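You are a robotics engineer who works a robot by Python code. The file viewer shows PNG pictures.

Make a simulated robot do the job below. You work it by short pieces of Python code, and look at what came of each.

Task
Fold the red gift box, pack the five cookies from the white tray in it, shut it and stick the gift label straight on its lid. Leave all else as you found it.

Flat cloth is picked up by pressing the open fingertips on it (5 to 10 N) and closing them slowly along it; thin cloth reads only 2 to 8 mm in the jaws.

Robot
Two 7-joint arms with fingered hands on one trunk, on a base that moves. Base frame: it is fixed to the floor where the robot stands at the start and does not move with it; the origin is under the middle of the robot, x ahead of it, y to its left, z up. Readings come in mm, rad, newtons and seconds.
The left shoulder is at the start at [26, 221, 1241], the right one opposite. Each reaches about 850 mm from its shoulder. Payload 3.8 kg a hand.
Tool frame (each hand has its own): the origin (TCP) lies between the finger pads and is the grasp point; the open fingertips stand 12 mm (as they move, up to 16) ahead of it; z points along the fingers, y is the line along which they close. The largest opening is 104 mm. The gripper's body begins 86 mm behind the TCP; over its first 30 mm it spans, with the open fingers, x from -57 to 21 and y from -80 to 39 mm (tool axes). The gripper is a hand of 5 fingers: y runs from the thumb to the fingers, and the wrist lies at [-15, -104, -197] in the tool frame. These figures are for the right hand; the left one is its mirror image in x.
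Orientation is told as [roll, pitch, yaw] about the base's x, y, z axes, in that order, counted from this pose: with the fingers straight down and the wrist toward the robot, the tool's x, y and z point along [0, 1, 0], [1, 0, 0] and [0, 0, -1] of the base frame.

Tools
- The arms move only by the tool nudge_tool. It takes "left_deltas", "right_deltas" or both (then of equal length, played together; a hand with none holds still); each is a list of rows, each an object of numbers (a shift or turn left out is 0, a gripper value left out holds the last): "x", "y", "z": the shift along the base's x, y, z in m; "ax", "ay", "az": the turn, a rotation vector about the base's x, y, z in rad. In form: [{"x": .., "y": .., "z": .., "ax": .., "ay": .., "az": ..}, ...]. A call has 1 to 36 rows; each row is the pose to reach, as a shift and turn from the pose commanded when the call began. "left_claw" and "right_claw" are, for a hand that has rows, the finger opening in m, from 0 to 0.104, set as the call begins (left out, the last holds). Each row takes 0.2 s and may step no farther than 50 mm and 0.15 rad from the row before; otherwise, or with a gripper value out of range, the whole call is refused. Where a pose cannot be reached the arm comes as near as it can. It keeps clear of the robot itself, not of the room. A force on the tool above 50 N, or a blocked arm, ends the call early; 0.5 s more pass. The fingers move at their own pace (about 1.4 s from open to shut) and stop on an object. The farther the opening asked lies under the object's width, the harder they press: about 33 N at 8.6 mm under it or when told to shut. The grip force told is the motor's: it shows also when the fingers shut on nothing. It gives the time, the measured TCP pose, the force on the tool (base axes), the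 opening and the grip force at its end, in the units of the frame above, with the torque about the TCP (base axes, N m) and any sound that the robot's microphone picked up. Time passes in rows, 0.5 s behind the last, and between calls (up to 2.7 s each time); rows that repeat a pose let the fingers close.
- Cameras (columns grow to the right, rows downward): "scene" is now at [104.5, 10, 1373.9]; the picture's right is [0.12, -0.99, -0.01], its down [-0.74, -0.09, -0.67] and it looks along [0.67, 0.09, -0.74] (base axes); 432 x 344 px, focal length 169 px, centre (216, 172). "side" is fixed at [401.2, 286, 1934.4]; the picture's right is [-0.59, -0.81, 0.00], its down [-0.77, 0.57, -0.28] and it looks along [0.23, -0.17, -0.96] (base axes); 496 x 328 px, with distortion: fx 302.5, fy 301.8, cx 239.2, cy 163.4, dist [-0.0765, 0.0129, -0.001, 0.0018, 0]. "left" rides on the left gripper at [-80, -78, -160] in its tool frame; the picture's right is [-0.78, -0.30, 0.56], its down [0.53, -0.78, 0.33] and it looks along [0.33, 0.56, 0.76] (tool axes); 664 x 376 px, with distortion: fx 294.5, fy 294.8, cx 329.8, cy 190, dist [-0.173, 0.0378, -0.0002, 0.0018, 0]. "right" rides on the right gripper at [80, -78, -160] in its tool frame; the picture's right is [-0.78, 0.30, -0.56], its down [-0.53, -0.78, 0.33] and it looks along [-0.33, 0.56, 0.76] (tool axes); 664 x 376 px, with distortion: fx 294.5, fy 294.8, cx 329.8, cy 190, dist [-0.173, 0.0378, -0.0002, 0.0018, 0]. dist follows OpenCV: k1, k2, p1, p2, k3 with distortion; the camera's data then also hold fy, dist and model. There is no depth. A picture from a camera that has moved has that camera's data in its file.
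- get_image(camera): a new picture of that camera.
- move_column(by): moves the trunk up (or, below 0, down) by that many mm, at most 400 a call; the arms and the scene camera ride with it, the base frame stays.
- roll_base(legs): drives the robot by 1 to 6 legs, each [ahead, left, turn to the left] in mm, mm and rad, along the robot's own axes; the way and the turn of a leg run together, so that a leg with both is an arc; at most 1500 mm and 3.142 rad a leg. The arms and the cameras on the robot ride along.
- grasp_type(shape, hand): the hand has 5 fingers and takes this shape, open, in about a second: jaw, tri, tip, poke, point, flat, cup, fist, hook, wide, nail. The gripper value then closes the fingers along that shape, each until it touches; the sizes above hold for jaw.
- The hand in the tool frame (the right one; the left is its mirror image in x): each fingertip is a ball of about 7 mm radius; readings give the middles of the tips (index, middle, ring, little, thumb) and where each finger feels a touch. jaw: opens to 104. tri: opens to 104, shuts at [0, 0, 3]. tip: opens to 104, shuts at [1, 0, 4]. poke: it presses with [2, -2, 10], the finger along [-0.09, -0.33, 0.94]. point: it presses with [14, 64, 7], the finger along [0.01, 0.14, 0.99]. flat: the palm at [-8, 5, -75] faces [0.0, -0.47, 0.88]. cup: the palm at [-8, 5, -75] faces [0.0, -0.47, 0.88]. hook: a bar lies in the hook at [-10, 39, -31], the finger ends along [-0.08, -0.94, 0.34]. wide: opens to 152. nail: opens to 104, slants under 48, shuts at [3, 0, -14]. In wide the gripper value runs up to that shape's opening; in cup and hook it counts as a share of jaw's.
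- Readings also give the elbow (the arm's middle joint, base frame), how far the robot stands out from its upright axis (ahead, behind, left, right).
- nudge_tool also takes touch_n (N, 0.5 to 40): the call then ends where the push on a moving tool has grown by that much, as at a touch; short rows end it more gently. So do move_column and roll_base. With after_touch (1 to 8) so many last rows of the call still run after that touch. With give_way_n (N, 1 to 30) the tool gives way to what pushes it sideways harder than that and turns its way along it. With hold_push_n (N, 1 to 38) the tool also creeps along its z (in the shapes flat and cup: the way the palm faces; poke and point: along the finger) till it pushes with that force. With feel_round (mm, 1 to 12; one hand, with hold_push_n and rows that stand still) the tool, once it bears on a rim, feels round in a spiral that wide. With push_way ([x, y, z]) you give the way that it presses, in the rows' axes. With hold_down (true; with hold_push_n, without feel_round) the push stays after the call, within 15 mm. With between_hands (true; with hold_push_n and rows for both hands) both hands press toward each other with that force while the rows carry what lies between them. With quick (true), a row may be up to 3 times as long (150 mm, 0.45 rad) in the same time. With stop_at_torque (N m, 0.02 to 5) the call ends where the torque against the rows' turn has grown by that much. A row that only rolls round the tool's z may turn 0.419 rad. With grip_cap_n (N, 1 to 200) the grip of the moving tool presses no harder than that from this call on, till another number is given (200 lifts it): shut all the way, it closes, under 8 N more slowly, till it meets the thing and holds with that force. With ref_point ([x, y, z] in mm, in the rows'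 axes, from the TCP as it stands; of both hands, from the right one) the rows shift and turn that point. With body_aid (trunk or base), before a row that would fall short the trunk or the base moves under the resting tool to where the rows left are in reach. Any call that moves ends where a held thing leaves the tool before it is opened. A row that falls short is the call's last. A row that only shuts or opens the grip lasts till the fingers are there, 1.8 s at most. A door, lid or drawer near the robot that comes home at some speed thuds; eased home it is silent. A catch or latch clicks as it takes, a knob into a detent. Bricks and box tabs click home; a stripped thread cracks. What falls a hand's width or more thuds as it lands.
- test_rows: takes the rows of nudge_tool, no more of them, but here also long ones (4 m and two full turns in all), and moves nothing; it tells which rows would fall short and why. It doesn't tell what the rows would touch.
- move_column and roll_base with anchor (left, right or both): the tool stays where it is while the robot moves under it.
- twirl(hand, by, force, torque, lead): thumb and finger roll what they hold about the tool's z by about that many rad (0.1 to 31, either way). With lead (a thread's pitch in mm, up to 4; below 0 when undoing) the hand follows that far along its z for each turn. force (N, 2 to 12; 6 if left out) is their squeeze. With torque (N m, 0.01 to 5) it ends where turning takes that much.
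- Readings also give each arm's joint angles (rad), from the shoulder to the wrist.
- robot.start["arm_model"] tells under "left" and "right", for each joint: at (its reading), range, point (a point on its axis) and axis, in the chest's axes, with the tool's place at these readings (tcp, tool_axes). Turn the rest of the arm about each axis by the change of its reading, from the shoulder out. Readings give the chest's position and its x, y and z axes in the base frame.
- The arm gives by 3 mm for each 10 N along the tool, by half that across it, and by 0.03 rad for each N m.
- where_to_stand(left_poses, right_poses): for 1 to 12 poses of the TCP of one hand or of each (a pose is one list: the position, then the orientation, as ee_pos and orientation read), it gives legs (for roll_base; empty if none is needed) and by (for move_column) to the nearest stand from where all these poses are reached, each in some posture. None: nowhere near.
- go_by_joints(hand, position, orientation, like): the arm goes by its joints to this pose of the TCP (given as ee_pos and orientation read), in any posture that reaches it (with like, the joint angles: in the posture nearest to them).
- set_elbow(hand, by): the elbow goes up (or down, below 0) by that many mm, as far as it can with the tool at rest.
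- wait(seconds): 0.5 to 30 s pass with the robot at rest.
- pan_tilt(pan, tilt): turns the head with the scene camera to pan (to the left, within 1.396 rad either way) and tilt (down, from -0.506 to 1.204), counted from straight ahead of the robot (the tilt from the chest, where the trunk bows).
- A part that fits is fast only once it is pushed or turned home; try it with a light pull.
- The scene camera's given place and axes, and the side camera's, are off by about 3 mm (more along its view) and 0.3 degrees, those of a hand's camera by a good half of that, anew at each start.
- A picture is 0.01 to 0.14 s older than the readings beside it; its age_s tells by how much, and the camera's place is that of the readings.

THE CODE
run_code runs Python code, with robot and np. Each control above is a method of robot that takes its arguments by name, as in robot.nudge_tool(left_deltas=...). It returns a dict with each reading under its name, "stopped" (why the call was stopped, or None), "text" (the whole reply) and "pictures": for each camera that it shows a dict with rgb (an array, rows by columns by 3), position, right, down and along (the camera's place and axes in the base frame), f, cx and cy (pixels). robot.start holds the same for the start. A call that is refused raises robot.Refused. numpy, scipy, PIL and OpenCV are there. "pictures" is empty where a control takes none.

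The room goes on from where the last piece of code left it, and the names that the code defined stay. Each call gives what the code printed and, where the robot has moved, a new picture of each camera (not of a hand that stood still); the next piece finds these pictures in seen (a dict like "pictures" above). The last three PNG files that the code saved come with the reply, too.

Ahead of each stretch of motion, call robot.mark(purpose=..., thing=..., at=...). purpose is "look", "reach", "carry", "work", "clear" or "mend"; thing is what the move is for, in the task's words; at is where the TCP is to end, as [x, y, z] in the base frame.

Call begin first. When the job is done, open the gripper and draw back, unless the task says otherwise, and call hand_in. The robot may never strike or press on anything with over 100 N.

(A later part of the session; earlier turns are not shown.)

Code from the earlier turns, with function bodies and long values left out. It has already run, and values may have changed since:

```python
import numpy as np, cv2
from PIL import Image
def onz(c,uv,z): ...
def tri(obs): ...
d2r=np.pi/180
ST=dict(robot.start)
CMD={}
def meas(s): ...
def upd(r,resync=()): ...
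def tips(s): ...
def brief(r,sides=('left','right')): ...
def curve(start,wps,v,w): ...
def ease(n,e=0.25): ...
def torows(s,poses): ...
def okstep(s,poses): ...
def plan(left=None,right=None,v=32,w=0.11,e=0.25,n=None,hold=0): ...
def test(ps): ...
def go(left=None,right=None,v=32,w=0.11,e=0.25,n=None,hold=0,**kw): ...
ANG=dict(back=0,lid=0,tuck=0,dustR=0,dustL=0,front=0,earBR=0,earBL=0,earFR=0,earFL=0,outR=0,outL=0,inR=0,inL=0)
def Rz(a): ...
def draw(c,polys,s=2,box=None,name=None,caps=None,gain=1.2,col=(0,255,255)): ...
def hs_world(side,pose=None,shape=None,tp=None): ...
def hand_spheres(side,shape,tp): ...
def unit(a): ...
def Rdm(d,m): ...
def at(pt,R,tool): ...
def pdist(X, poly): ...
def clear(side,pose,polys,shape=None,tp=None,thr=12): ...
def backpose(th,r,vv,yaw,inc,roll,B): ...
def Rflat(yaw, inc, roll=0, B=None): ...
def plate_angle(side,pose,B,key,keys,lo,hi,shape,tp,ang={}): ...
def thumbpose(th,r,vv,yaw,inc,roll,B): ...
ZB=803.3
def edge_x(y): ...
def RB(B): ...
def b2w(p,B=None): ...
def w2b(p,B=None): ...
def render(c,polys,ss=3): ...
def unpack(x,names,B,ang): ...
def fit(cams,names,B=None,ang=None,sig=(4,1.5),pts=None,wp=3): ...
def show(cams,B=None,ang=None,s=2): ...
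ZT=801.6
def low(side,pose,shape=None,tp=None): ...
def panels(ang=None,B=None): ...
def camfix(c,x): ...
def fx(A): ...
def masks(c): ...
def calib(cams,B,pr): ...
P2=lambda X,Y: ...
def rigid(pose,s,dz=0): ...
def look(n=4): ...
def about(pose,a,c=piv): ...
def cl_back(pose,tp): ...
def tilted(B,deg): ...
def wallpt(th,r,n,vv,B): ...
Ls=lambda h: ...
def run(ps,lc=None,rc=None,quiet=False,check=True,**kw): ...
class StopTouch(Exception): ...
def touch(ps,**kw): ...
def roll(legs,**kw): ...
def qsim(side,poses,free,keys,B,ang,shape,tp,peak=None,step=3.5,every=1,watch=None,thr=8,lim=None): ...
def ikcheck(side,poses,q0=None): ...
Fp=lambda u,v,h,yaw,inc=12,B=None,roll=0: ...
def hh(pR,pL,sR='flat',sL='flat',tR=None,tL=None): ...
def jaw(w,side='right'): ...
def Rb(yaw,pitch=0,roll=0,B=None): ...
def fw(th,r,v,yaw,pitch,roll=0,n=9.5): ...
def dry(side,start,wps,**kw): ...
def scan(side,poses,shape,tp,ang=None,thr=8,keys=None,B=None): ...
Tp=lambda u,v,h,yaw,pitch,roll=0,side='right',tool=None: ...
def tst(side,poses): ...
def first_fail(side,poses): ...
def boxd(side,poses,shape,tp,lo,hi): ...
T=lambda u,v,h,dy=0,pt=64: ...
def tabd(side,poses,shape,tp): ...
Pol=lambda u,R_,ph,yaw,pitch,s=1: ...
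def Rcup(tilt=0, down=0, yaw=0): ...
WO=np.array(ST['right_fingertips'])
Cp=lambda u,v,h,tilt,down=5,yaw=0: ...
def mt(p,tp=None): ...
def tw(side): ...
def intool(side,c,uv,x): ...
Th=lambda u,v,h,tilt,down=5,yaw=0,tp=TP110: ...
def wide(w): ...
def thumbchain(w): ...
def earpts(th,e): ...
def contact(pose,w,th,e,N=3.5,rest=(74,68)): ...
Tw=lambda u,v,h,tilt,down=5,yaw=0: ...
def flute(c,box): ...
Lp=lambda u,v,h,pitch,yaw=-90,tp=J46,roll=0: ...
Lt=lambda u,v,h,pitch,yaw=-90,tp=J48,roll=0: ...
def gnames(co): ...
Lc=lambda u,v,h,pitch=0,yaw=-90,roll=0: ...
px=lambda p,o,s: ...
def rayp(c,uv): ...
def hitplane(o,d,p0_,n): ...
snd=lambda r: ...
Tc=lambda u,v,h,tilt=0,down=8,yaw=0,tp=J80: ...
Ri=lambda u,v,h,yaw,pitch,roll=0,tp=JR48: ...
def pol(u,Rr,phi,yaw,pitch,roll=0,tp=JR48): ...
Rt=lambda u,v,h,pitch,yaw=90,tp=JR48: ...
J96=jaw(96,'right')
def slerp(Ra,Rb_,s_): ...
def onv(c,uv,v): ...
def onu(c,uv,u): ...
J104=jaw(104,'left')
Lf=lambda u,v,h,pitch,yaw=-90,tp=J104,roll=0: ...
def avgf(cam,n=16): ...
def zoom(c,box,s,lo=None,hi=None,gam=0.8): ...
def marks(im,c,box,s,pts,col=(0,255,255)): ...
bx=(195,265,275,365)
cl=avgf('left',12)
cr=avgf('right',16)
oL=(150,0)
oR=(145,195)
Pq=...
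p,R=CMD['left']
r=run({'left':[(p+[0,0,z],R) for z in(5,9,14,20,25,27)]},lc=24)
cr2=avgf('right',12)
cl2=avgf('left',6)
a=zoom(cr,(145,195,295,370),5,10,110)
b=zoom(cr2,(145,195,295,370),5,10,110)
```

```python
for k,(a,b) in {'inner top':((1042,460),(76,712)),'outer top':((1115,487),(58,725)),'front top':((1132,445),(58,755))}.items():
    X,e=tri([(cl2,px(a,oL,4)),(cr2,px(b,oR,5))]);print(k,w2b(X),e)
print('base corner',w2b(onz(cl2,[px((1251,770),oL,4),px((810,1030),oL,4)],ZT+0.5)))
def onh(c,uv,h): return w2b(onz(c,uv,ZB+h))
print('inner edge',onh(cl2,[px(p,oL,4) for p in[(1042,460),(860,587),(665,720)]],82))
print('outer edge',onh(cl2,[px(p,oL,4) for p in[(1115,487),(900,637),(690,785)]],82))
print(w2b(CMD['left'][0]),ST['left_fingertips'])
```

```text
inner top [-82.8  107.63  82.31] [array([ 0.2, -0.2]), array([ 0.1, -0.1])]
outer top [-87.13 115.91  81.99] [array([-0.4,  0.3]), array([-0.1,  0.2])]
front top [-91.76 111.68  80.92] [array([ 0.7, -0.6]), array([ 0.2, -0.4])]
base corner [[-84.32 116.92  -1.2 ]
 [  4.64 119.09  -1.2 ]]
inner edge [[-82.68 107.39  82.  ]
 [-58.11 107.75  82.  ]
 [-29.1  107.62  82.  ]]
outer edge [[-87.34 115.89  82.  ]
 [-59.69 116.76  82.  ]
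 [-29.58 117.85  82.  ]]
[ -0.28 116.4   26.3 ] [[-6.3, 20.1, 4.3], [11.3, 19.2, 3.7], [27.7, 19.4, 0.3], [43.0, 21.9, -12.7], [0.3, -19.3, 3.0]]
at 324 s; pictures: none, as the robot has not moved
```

```python
BOX={'c':np.array([551.3,373.5,803.3]),'yaw':5.4*d2r}
c0=w2b(CMD['left'][0]);print(c0)
Q=[Lc(c0[0],c0[1]+1,78),Lc(-2,c0[1]+5,99),Lc(-4,130.5,100),Lc(-4,132,94.5)]
r=run(plan(left=Q,v=22),quiet=True)
r=run({'left':[CMD['left']]*8},hold_push_n=22);print(snd(r))
ST['left_touch']=r.get('left_touch',[None]*5)
print(tw('left'),mt(meas('left'),ST['left_fingertips']),ST['right_ft_force'],tw('right'))
cr3=avgf('right',16);cl3=avgf('left',6)
a=zoom(cr2,(185,225,285,375),7,10,90);b=zoom(cr3,(185,225,285,375),7,10,90)
Image.fromarray(np.concatenate([a,b],1)).save('a.png')
Image.fromarray(zoom(cl3,(200,60,530,330),4,10,140)).save('b.png')
```

```text
[  4.11 115.73  26.3 ]
t 328.0 stopped: None
  left pos [535.2 503.9 875.8] rpy [-0.002, -0.001, -1.475] F [0.6, -3.0, 0.7] M [-0.04, -0.01, 0.01] w 25.5 g 0.0 cmd-meas [0. 0. 0.]
   | left_mean force: [0.0, -4.15, 8.71]
   | left_touch: [[-6.1, 15.4, 3.6], [10.9, 14.6, 3.6], -, -, -]
   | right_mean force: [1.56, 0.86, 6.2]
   | right_touch: [-, -, -, -, [-9.4, -53.4, -42.5]]
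   | left joints allow a turn about the tool's z of: [2.618, -2.269]
   | heard: click, click
['heard: click, click']
[[-9.8, 115.9, 68.9], [7.2, 116.7, 68.9], None, None, None] [[ -9.3 110.9  68.5]
 [  8.2 112.3  69. ]
 [ 24.  112.   72.2]
 [ 39.3 109.5  85.1]
 [ -3.5 150.6  69.5]] [0.6, 1.3, 6.0] [None, None, None, None, [-51.0, -126.8, 79.3]]
at 328 s; pictures: scene, left, side, a.png, b.png
```

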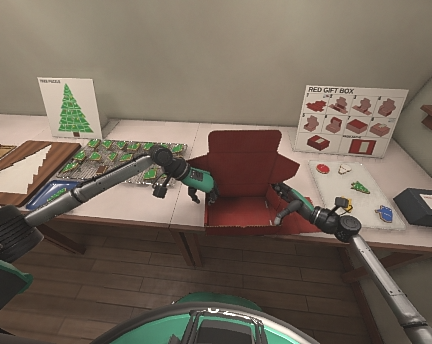

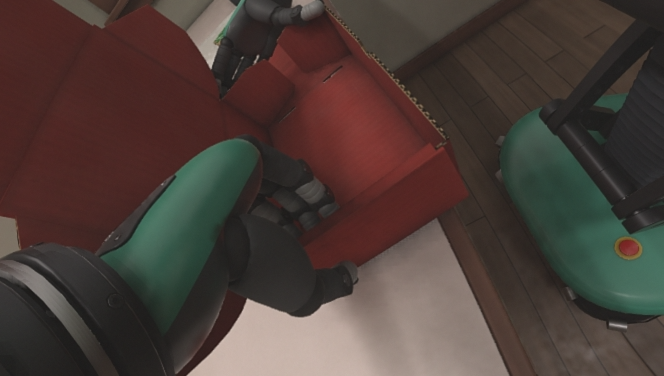

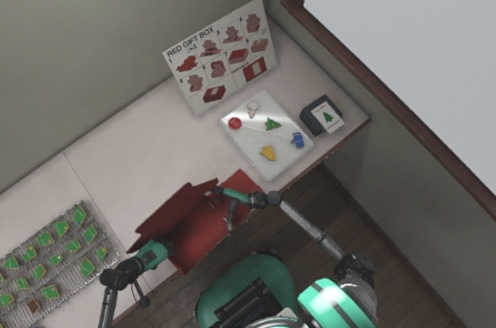

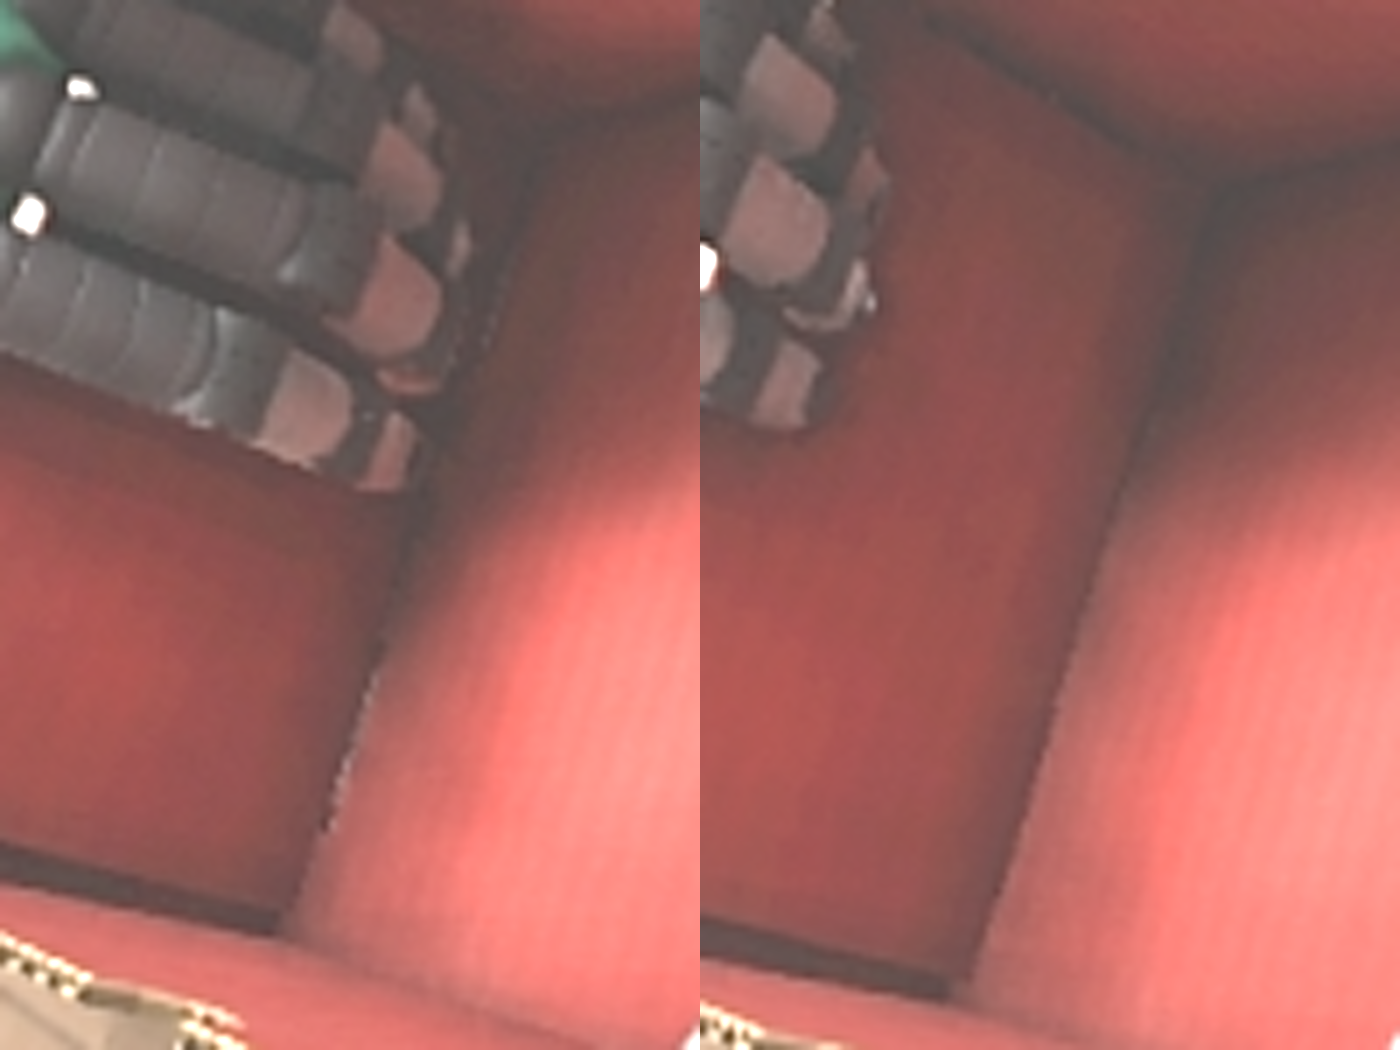

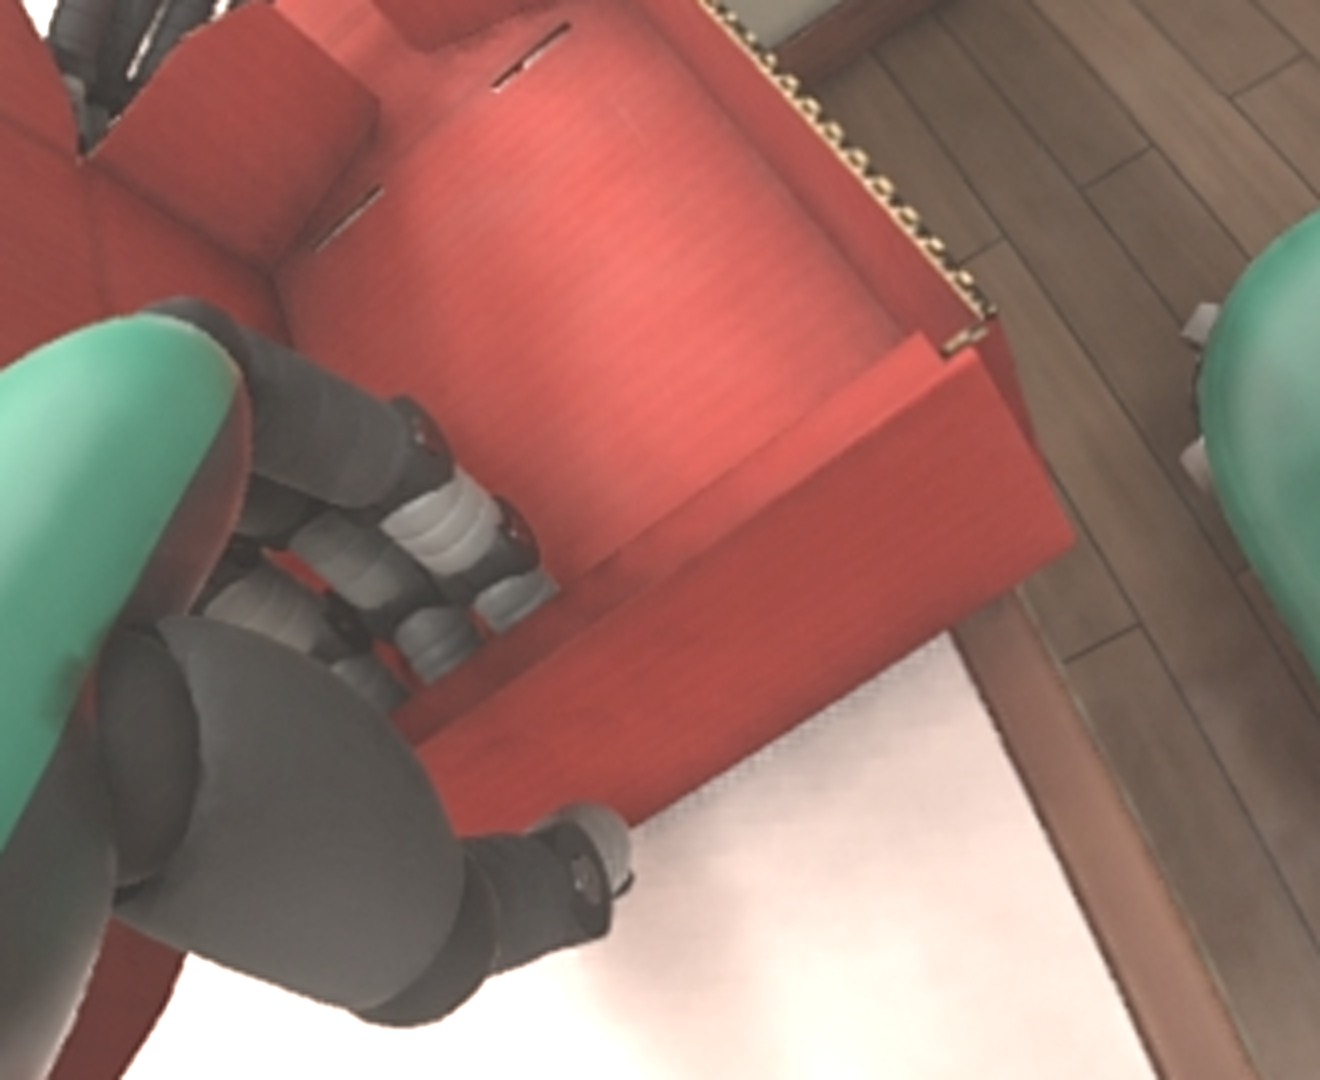

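```python
cams=look(6)
ANG.update(outL=90,inL=180,back=89,lid=1,front=86,earBR=62,earFR=70,dustR=15)
B0={'c':np.array([547.,381,803.3]),'yaw':6.5*d2r}
Bf,af=fit([cams['left'],cams['right'],cams['side'],cams['scene']],['x','y','yaw','lid','dustR','earBR'],B=B0,sig=(3,1.5,1.0))
show(cams,Bf,af)
Image.fromarray(draw(cams['left'],panels(af,Bf),5,box=(190,0,460,210),gain=2.2)).save('left_o.png')
```

```text
{'x': 542.5, 'y': 378.4, 'yaw': 7.3, 'lid': -0.1, 'dustR': 16.3, 'earBR': 74.4}
at 328 s; pictures: right_o.png, fixed_o.png, left_o.png
```

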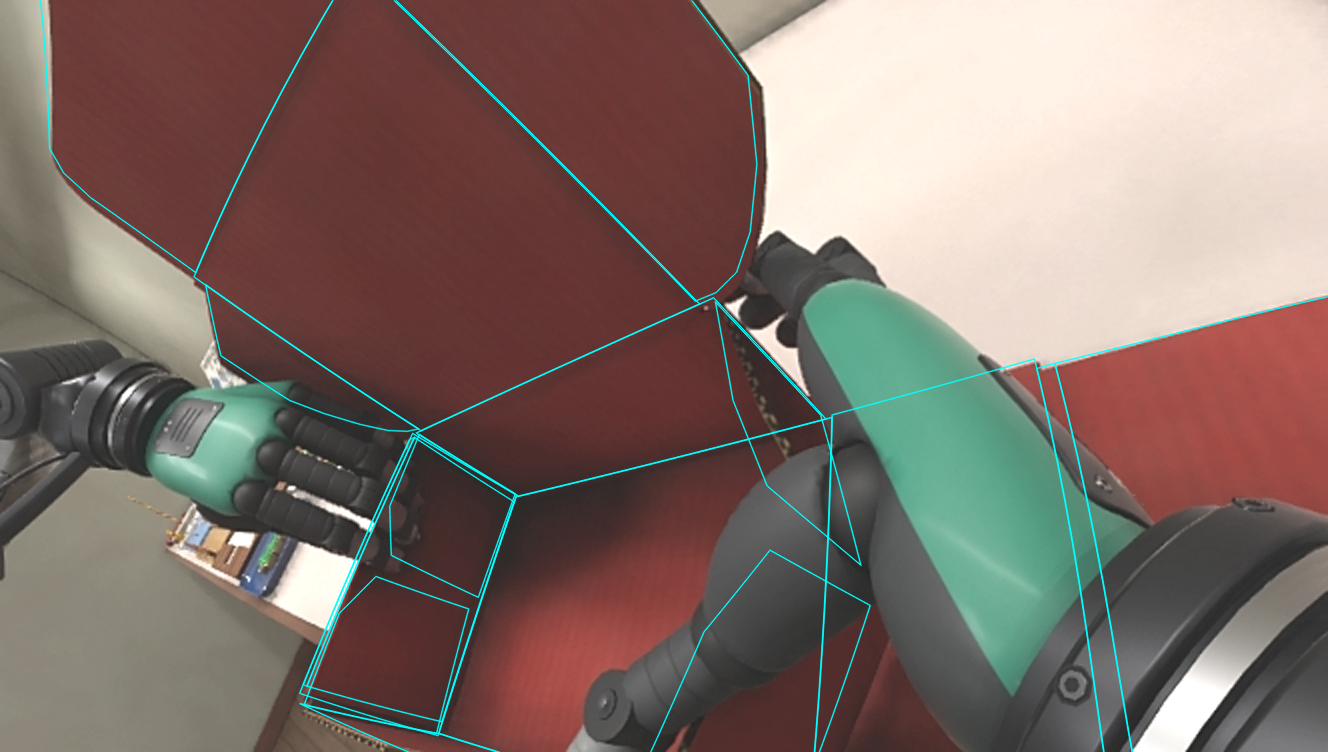

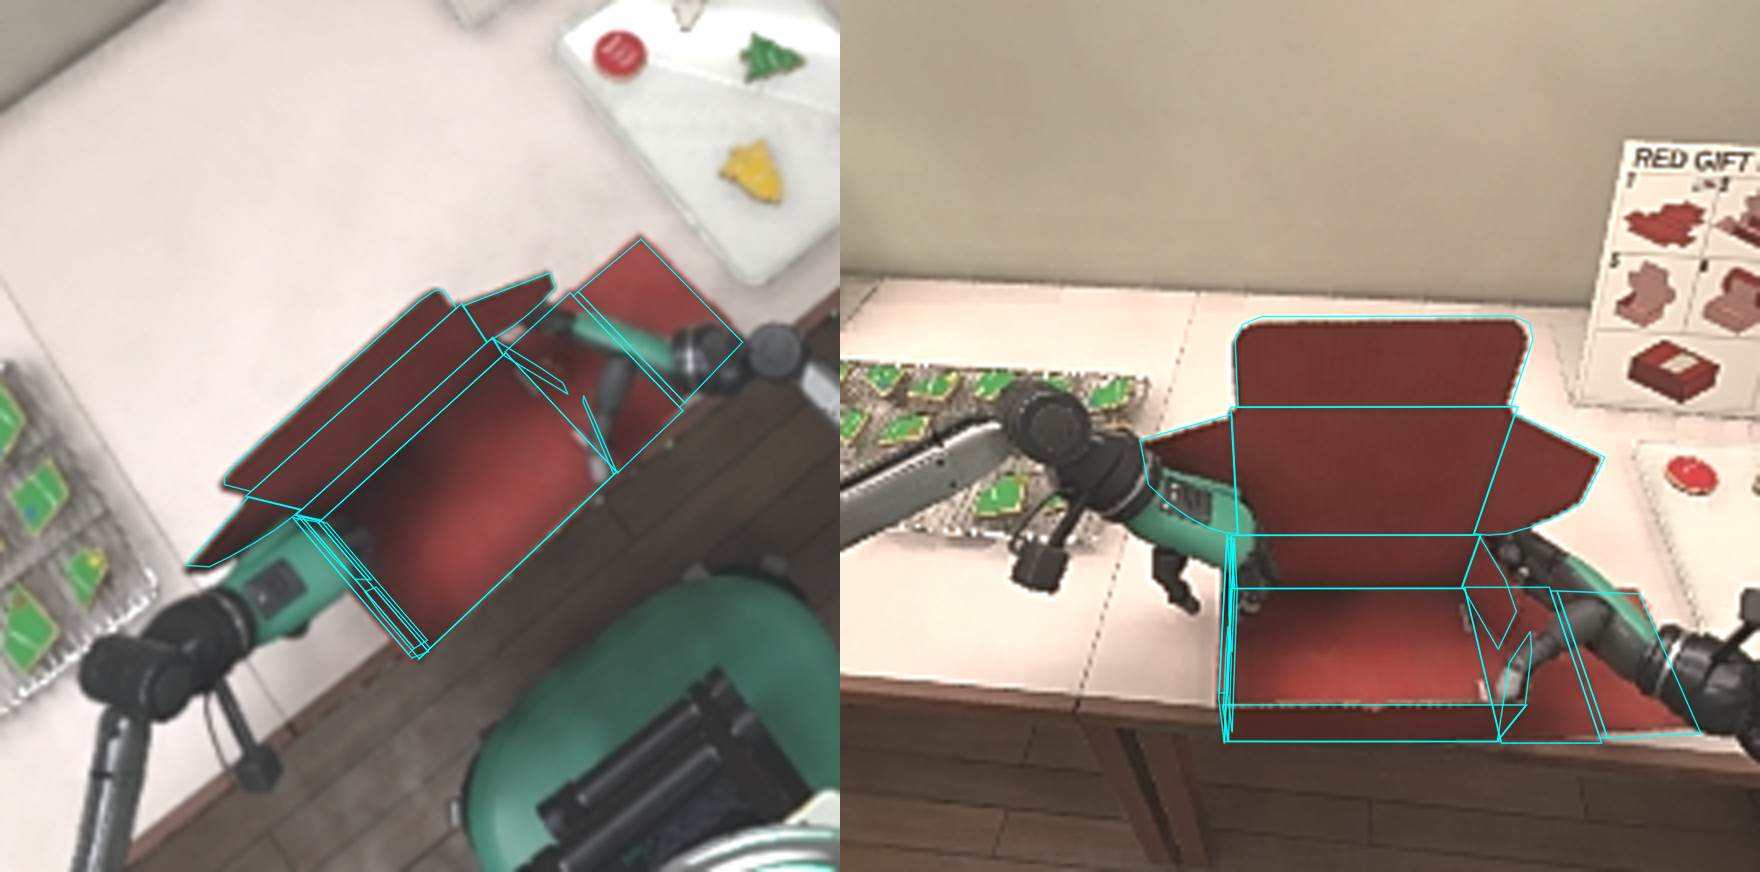

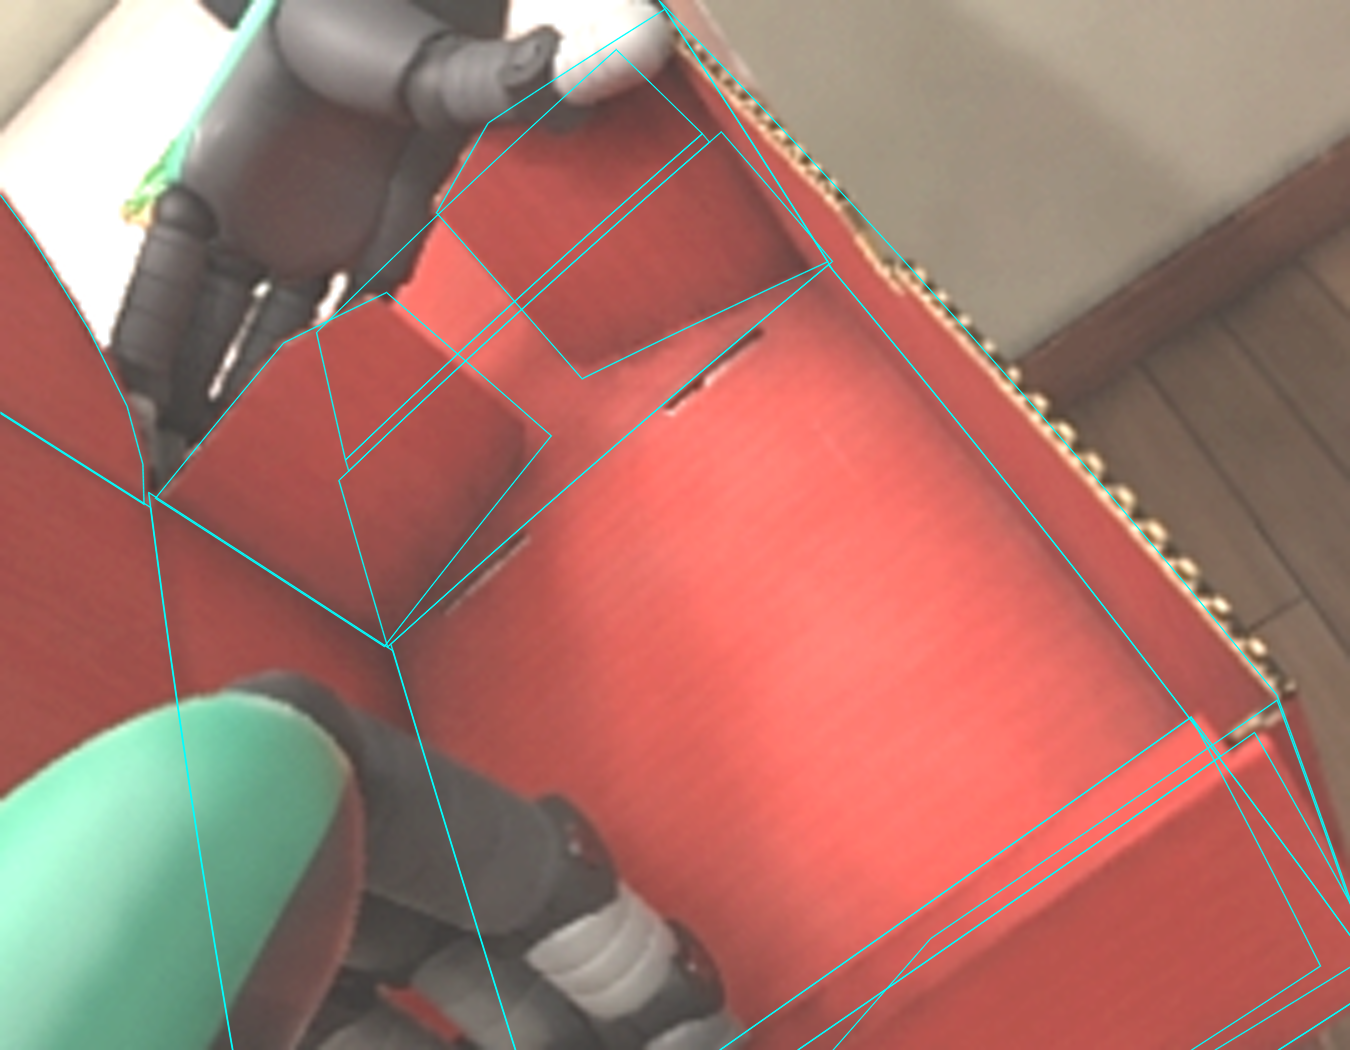

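```python
BOX=Bf;ANG.update(af);ANG.update(earBR=69,earFR=70,back=88.5,lid=0.5)
Bnow=dict(BOX);Bt={'c':np.array([522.,385,803.3]),'yaw':-12*d2r}
BOX=Bt
RR=[Ri(-56,-322,25,64,56,tp=J96),Ri(-56,-312,-8,64,57,tp=J96),Ri(-56,-298,-22,64,58,tp=J96),Ri(-56,-274,-22,64,59,tp=J96),pol(-56,154,3,64,60,tp=J96),pol(-56,150,15,66,60,tp=J96),pol(-55,145,28,70,58,tp=J96),pol(-54,140,42,76,55,tp=J96)]
R2=[pol(-44,130,52,86,62),Rt(-20,-205,64,58),Rt(-10,-178,71,56),Rt(-4,-152,75,55),Rt(-2,-130,73,52),Rt(-2,-127,68,24),Rt(-2,-126,24,4)]
print(tst('right',RR),tst('right',RR+R2))
for p in RR: print(p[0].round(),tabd('right',[p],'wide',J96),mt(p,J96)[[0,2,3,4]].tolist())
LL=[Lf(-1,-152,110,0),Lf(-1,-152,50,0),Lf(-1,-125,30,0),Lf(-1,-100,9,0)]
print(tst('left',LL))
for p,e in zip(LL,(70,70,88,108)): print(p[0].round(),mt(p,J104).tolist(),clear('left',p,panels({'earBR':e,'earFR':e}),'jaw',J104,15))
BOX=Bnow
```

```text
ok ok
[384.  52. 784.] 52.0 [[-56.0, -322.0, 25.0], [-26.4, -338.7, 27.5], [-20.3, -360.3, 35.7], [-78.2, -381.2, -66.5]]
[387.  62. 751.] 41.4 [[-56.0, -312.0, -8.0], [-26.4, -328.7, -5.5], [-20.3, -350.5, 2.4], [-77.5, -369.7, -100.5]]
[390.  76. 736.] 38.0 [[-56.0, -298.0, -22.0], [-26.4, -314.7, -19.5], [-20.4, -336.6, -12.0], [-76.8, -354.3, -115.6]]
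[396. 101. 736.] 32.4 [[-56.0, -274.0, -22.0], [-26.4, -290.8, -19.6], [-20.5, -312.8, -12.3], [-76.0, -328.8, -116.6]]
[397. 104. 765.] 34.1 [[-56.0, -271.3, 8.1], [-26.5, -288.1, 10.5], [-20.6, -310.2, 17.4], [-75.3, -324.6, -87.6]]
[400. 112. 796.] 49.1 [[-56.0, -262.4, 38.8], [-25.9, -278.2, 41.2], [-19.2, -300.1, 48.2], [-73.4, -316.3, -56.8]]
[405. 126. 826.] 70.9 [[-55.0, -245.5, 68.1], [-23.8, -259.1, 70.6], [-15.6, -280.2, 78.1], [-69.8, -303.7, -25.5]]
[414. 146. 854.] 68.1 [[-54.0, -221.5, 93.7], [-21.6, -231.6, 96.3], [-11.0, -251.4, 104.7], [-63.8, -285.6, 3.3]]
ok
[491. 297. 917.] [[-18.0, -152.0, 111.0], [-1.0, -152.0, 110.0], [16.0, -153.0, 114.0], [31.0, -150.0, 133.0], [-12.0, -33.0, 112.0]] {}
[491. 297. 857.] [[-18.0, -152.0, 51.0], [-1.0, -152.0, 50.0], [16.0, -153.0, 54.0], [31.0, -150.0, 73.0], [-12.0, -33.0, 52.0]] {'earBR': (6.2, 37), 'earFR': (4.5, 7)}
[497. 323. 837.] [[-18.0, -125.0, 31.0], [-1.0, -125.0, 30.0], [16.0, -126.0, 34.0], [31.0, -123.0, 53.0], [-12.0, -6.0, 32.0]] {'earBR': (-7.6, 51), 'earFR': (-4.1, 3)}
[502. 347. 816.] [[-18.0, -100.0, 10.0], [-1.0, -100.0, 9.0], [16.0, -101.0, 13.0], [31.0, -98.0, 32.0], [-12.0, 19.0, 11.0]] {'base': (1.5, 24), 'earBR': (-7.2, 54), 'earFR': (-7.3, 3), 'outR': (12.2, 24)}
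at 328 s; pictures: scene, side
```

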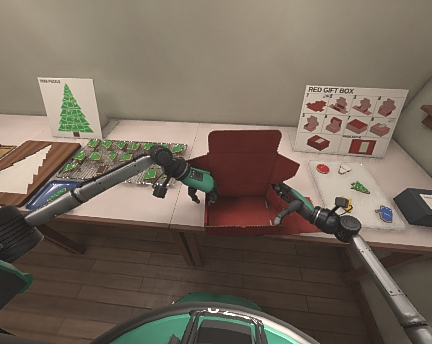

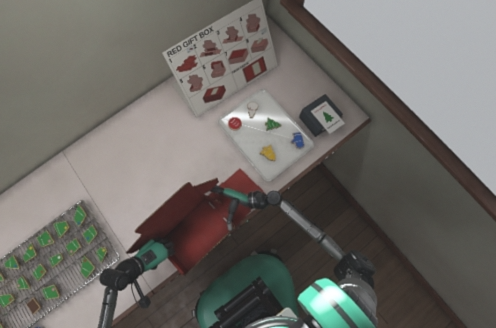

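```python
pR=CMD['right'];tb=mt(pR,WO)[4];print(tb,w2b(CMD['left'][0]))
W=[Tw(tb[0]+2,tb[1]-2,93,7,13,-3.5),Tw(tb[0]+6,tb[1]-40,97,8,13,-4),Tw(tb[0]+2,tb[1]-112,100,6,13,-6)]
pr=plan(right=W,v=22)['right']
scan('right',pr,'wide',WO,thr=5)
c0=w2b(CMD['left'][0]);RL=CMD['left'][1]
pl=[(b2w([c0[0],c0[1]+(114.5-c0[1])*min(1,(i+1)/2),c0[2]-5*min(1,(i+1)/2)]),RL) for i in range(len(pr))]
robot.mark(purpose='clear',thing='red gift box (right hand lets go, left takes the left wall)',at=W[-1][0].round().tolist())
r=robot.nudge_tool(left_deltas=torows('left',pl),right_deltas=torows('right',pr),left_claw=0,grip_cap_n=22);upd(r)
CMD['left']=pl[-1];CMD['right']=pr[-1];brief(r)
cams=look(3)
Bf,af=fit([cams['left'],cams['right'],cams['side'],cams['scene']],['x','y','yaw','lid','dustR'],sig=(3,1.5,1.0))
show(cams,Bf,af)
```

```text
[-74.8 -99.9  82.2] [  8.76 125.42  72.5 ]
   right 0 {'back': (-0.4, 24), 'earBR': (-0.4, 24), 'lid': (4.6, 9), 'dustR': (0.5, 6), 'earFR': (4.9, 67)}
t 329.9 stopped: None
  left pos [536.  495.1 870.2] rpy [-0.002, -0.001, -1.475] F [0.2, 0.1, 0.2] M [-0.04, 0.01, 0.0] w 16.0 g 21.4 cmd-meas [ 0.59 -2.03  0.6 ]
  right pos [581.7 174.  891.1] rpy [1.342, 0.106, 0.005] F [0.1, -0.1, -0.4] M [0.02, -0.03, 0.01] w 151.8 g 0.1 cmd-meas [-2.33 -0.32  0.25]
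   | left_touch: [[-6.9, 13.0, 4.0], [11.6, 10.6, 3.2], [26.8, 10.8, -0.6], -, [-0.7, 2.5, -0.1]]
   | left joints allow a turn about the tool's z of: [2.618, -2.618]
   | right joints allow a turn about the tool's z of: [2.443, -1.222]
{'x': 543.5, 'y': 371.9, 'yaw': 8.7, 'lid': 1.0, 'dustR': 18.6}
at 330 s; pictures: scene, right, left, side, left_o.png, right_o.png, fixed_o.png
```

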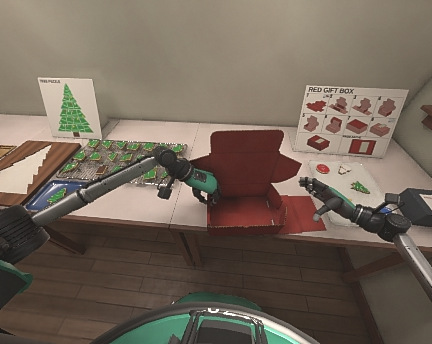

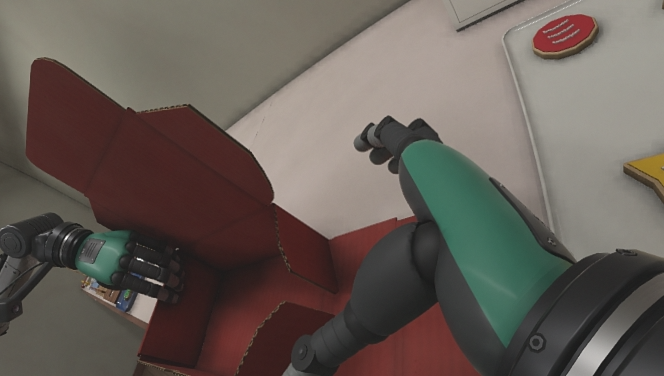

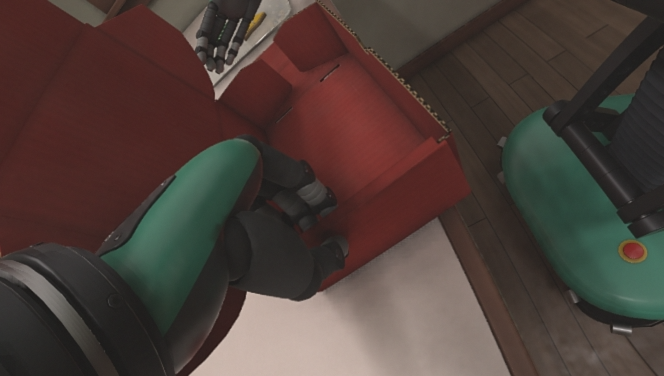

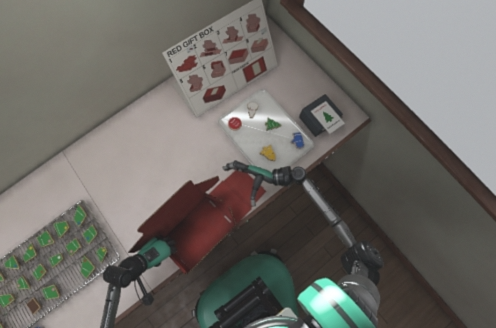

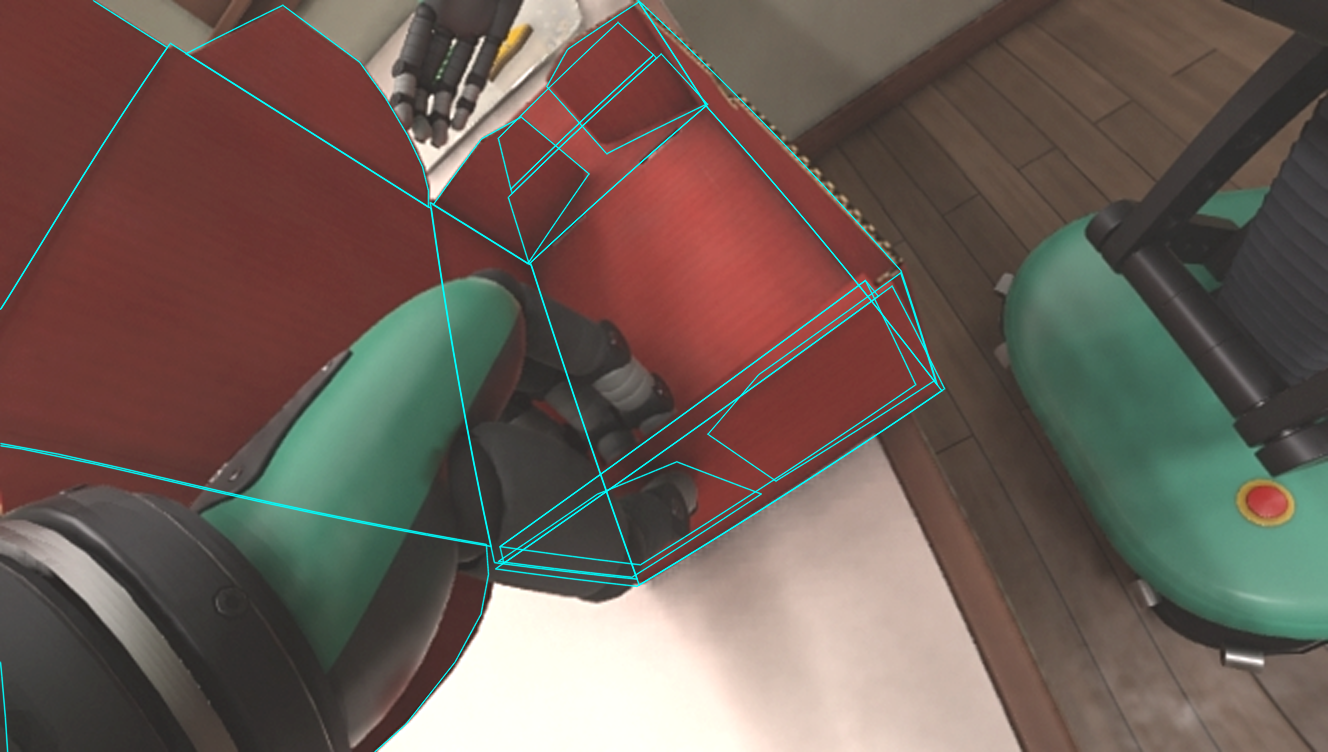

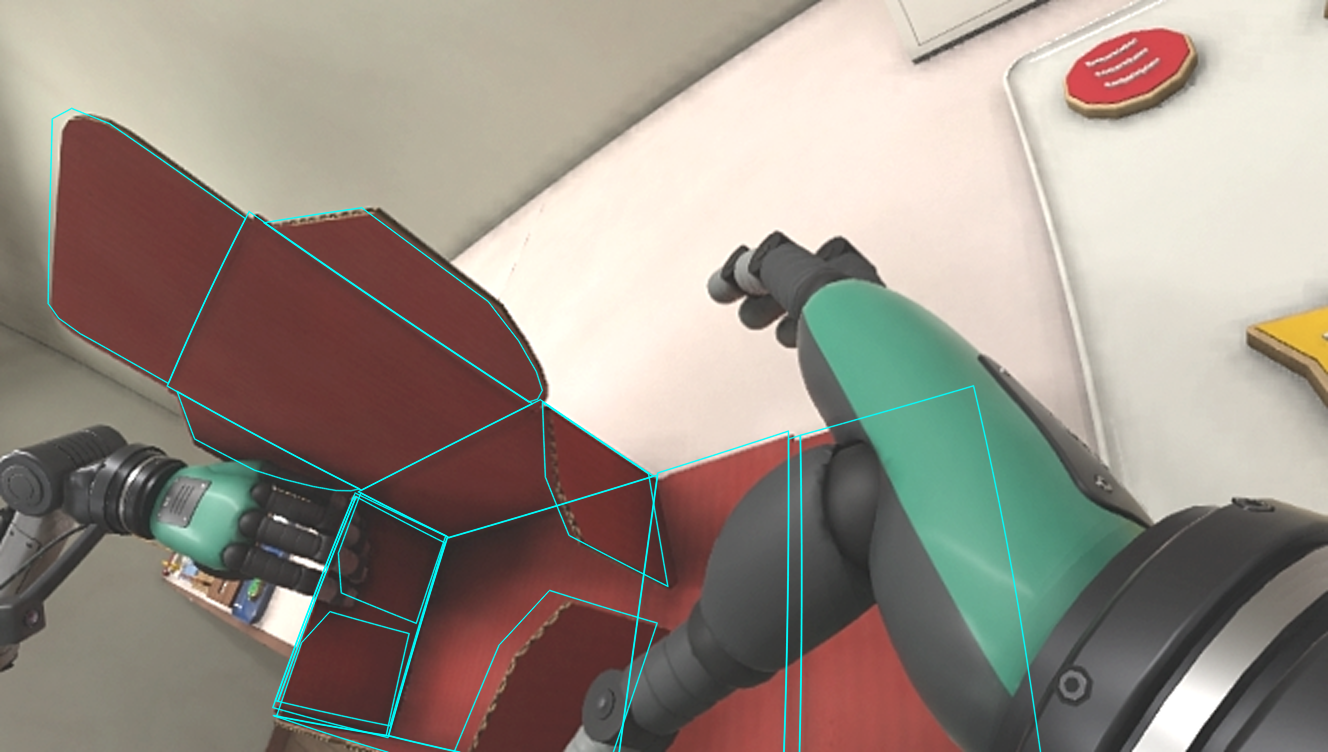

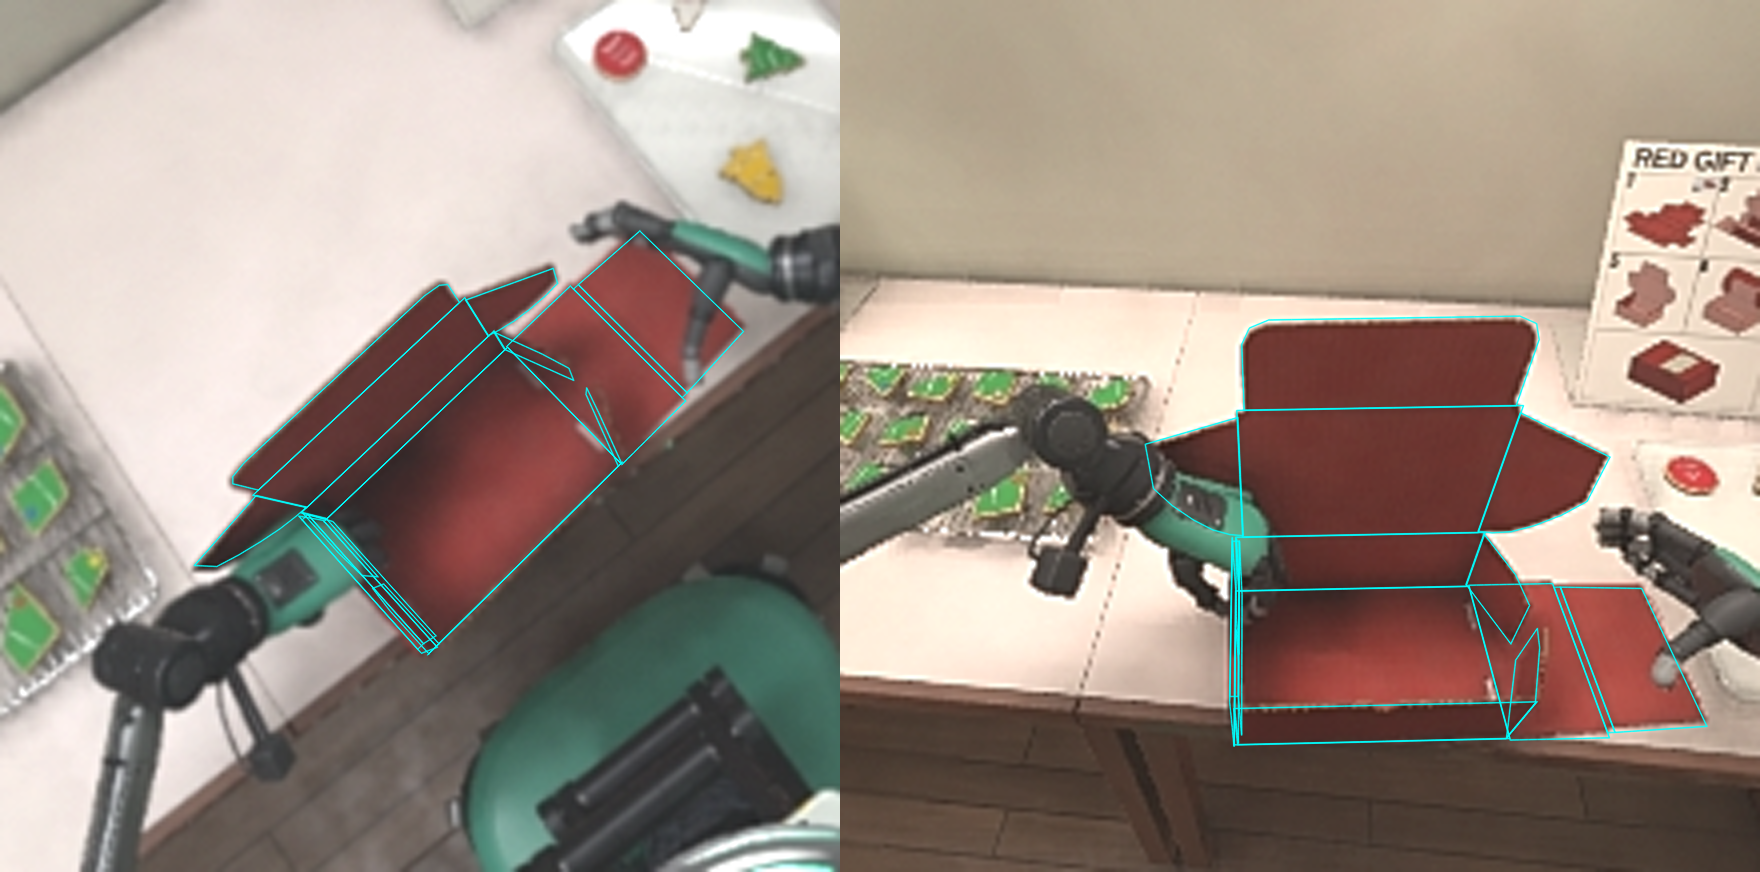

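```python
BOX=Bf;ANG.update(af);ANG.update(earBR=66,earFR=65)
Bnow=dict(BOX)
def carry(pose,B0,B1):
    Q=Rz(B1['yaw']-B0['yaw']);return (B1['c']+Q@(pose[0]-B0['c']),Q@pose[1])
L1=carry(CMD['left'],Bnow,Bt)
BOX=Bt
p0,R0_=CMD['right'];e=RR[0]
w=[(np.array([500,105,893.]),slerp(R0_,e[1],0.3)),(np.array([415,55,865.]),slerp(R0_,e[1],0.68)),(np.array([384,48,815.]),slerp(R0_,e[1],0.92)),e]
ps=plan(left=[L1],right=w,v=30,w=0.1)
n=len(ps['right']);print(n,tst('right',ps['right']),tst('left',ps['left']))
tps=[wide(max(104,152-15*(i+1))) if i<3 else J96 for i in range(n)]
print('table',[tabd('right',[p],'wide',t) for p,t in zip(ps['right'],tps)])
for i in range(n):
    Q=ps['left'][i][1]@CMD['left'][1].T;Bi={'c':ps['left'][i][0]+Q@(Bnow['c']-CMD['left'][0]),'yaw':Bnow['yaw']+np.arctan2(Q[1,0],Q[0,0])}
    c=clear('right',ps['right'][i],panels(None,Bi),'wide',tps[i],22)
    if c: print(i,c)
BOX=Bnow
```

```text
19 ok ok
table [41.8, 45.6, 49.9, 55.0, 61.4, 68.1, 73.2, 75.7, 79.3, 81.2, 83.6, 81.9, 80.0, 77.0, 72.9, 68.1, 62.0, 55.9, 52.0]
at 330 s; pictures: scene, side
```

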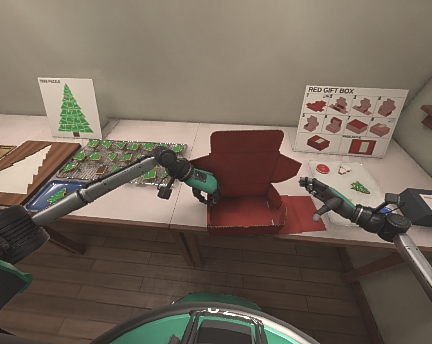

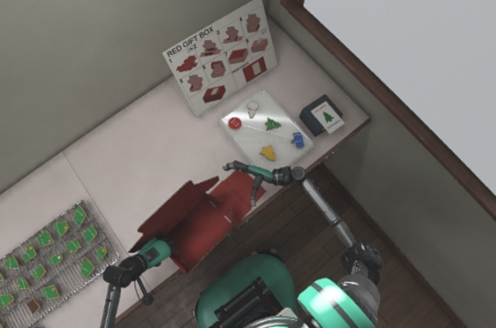

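```python
robot.mark(purpose='carry',thing='red gift box (right flap over the table edge)',at=L1[0].round().tolist())
r=run(ps,rc=96)
cams=look(4)
Bf,af=fit([cams['left'],cams['right'],cams['side'],cams['scene']],['x','y','yaw','lid','dustR'],B=Bt,sig=(5,2.5,1.2))
show(cams,Bf,af)
```

```text
t 334.9 stopped: None
  left pos [558.7 500.7 871.1] rpy [-0.004, 0.003, -1.837] F [0.5, 0.4, -0.1] M [-0.02, 0.0, 0.09] w 14.4 g 22.3 cmd-meas [-0.4   0.15 -0.3 ]
  right pos [387.9  50.8 786.2] rpy [0.001, -0.975, 0.905] F [0.1, 0.1, -0.4] M [0.04, -0.01, -0.01] w 96.1 g 0.1 cmd-meas [-3.4   0.94 -1.78]
   | left_touch: [[-5.6, 12.9, 2.9], [9.3, 9.4, 2.1], -, -, [0.6, 1.5, 1.2]]
   | left joints allow a turn about the tool's z of: [2.094, -3.142]
   | right joints allow a turn about the tool's z of: [1.745, -1.222]
{'x': 536.4, 'y': 379.6, 'yaw': -4.3, 'lid': 1.6, 'dustR': 19.5}
at 335 s; pictures: scene, right, left, side, left_o.png, right_o.png, fixed_o.png
```

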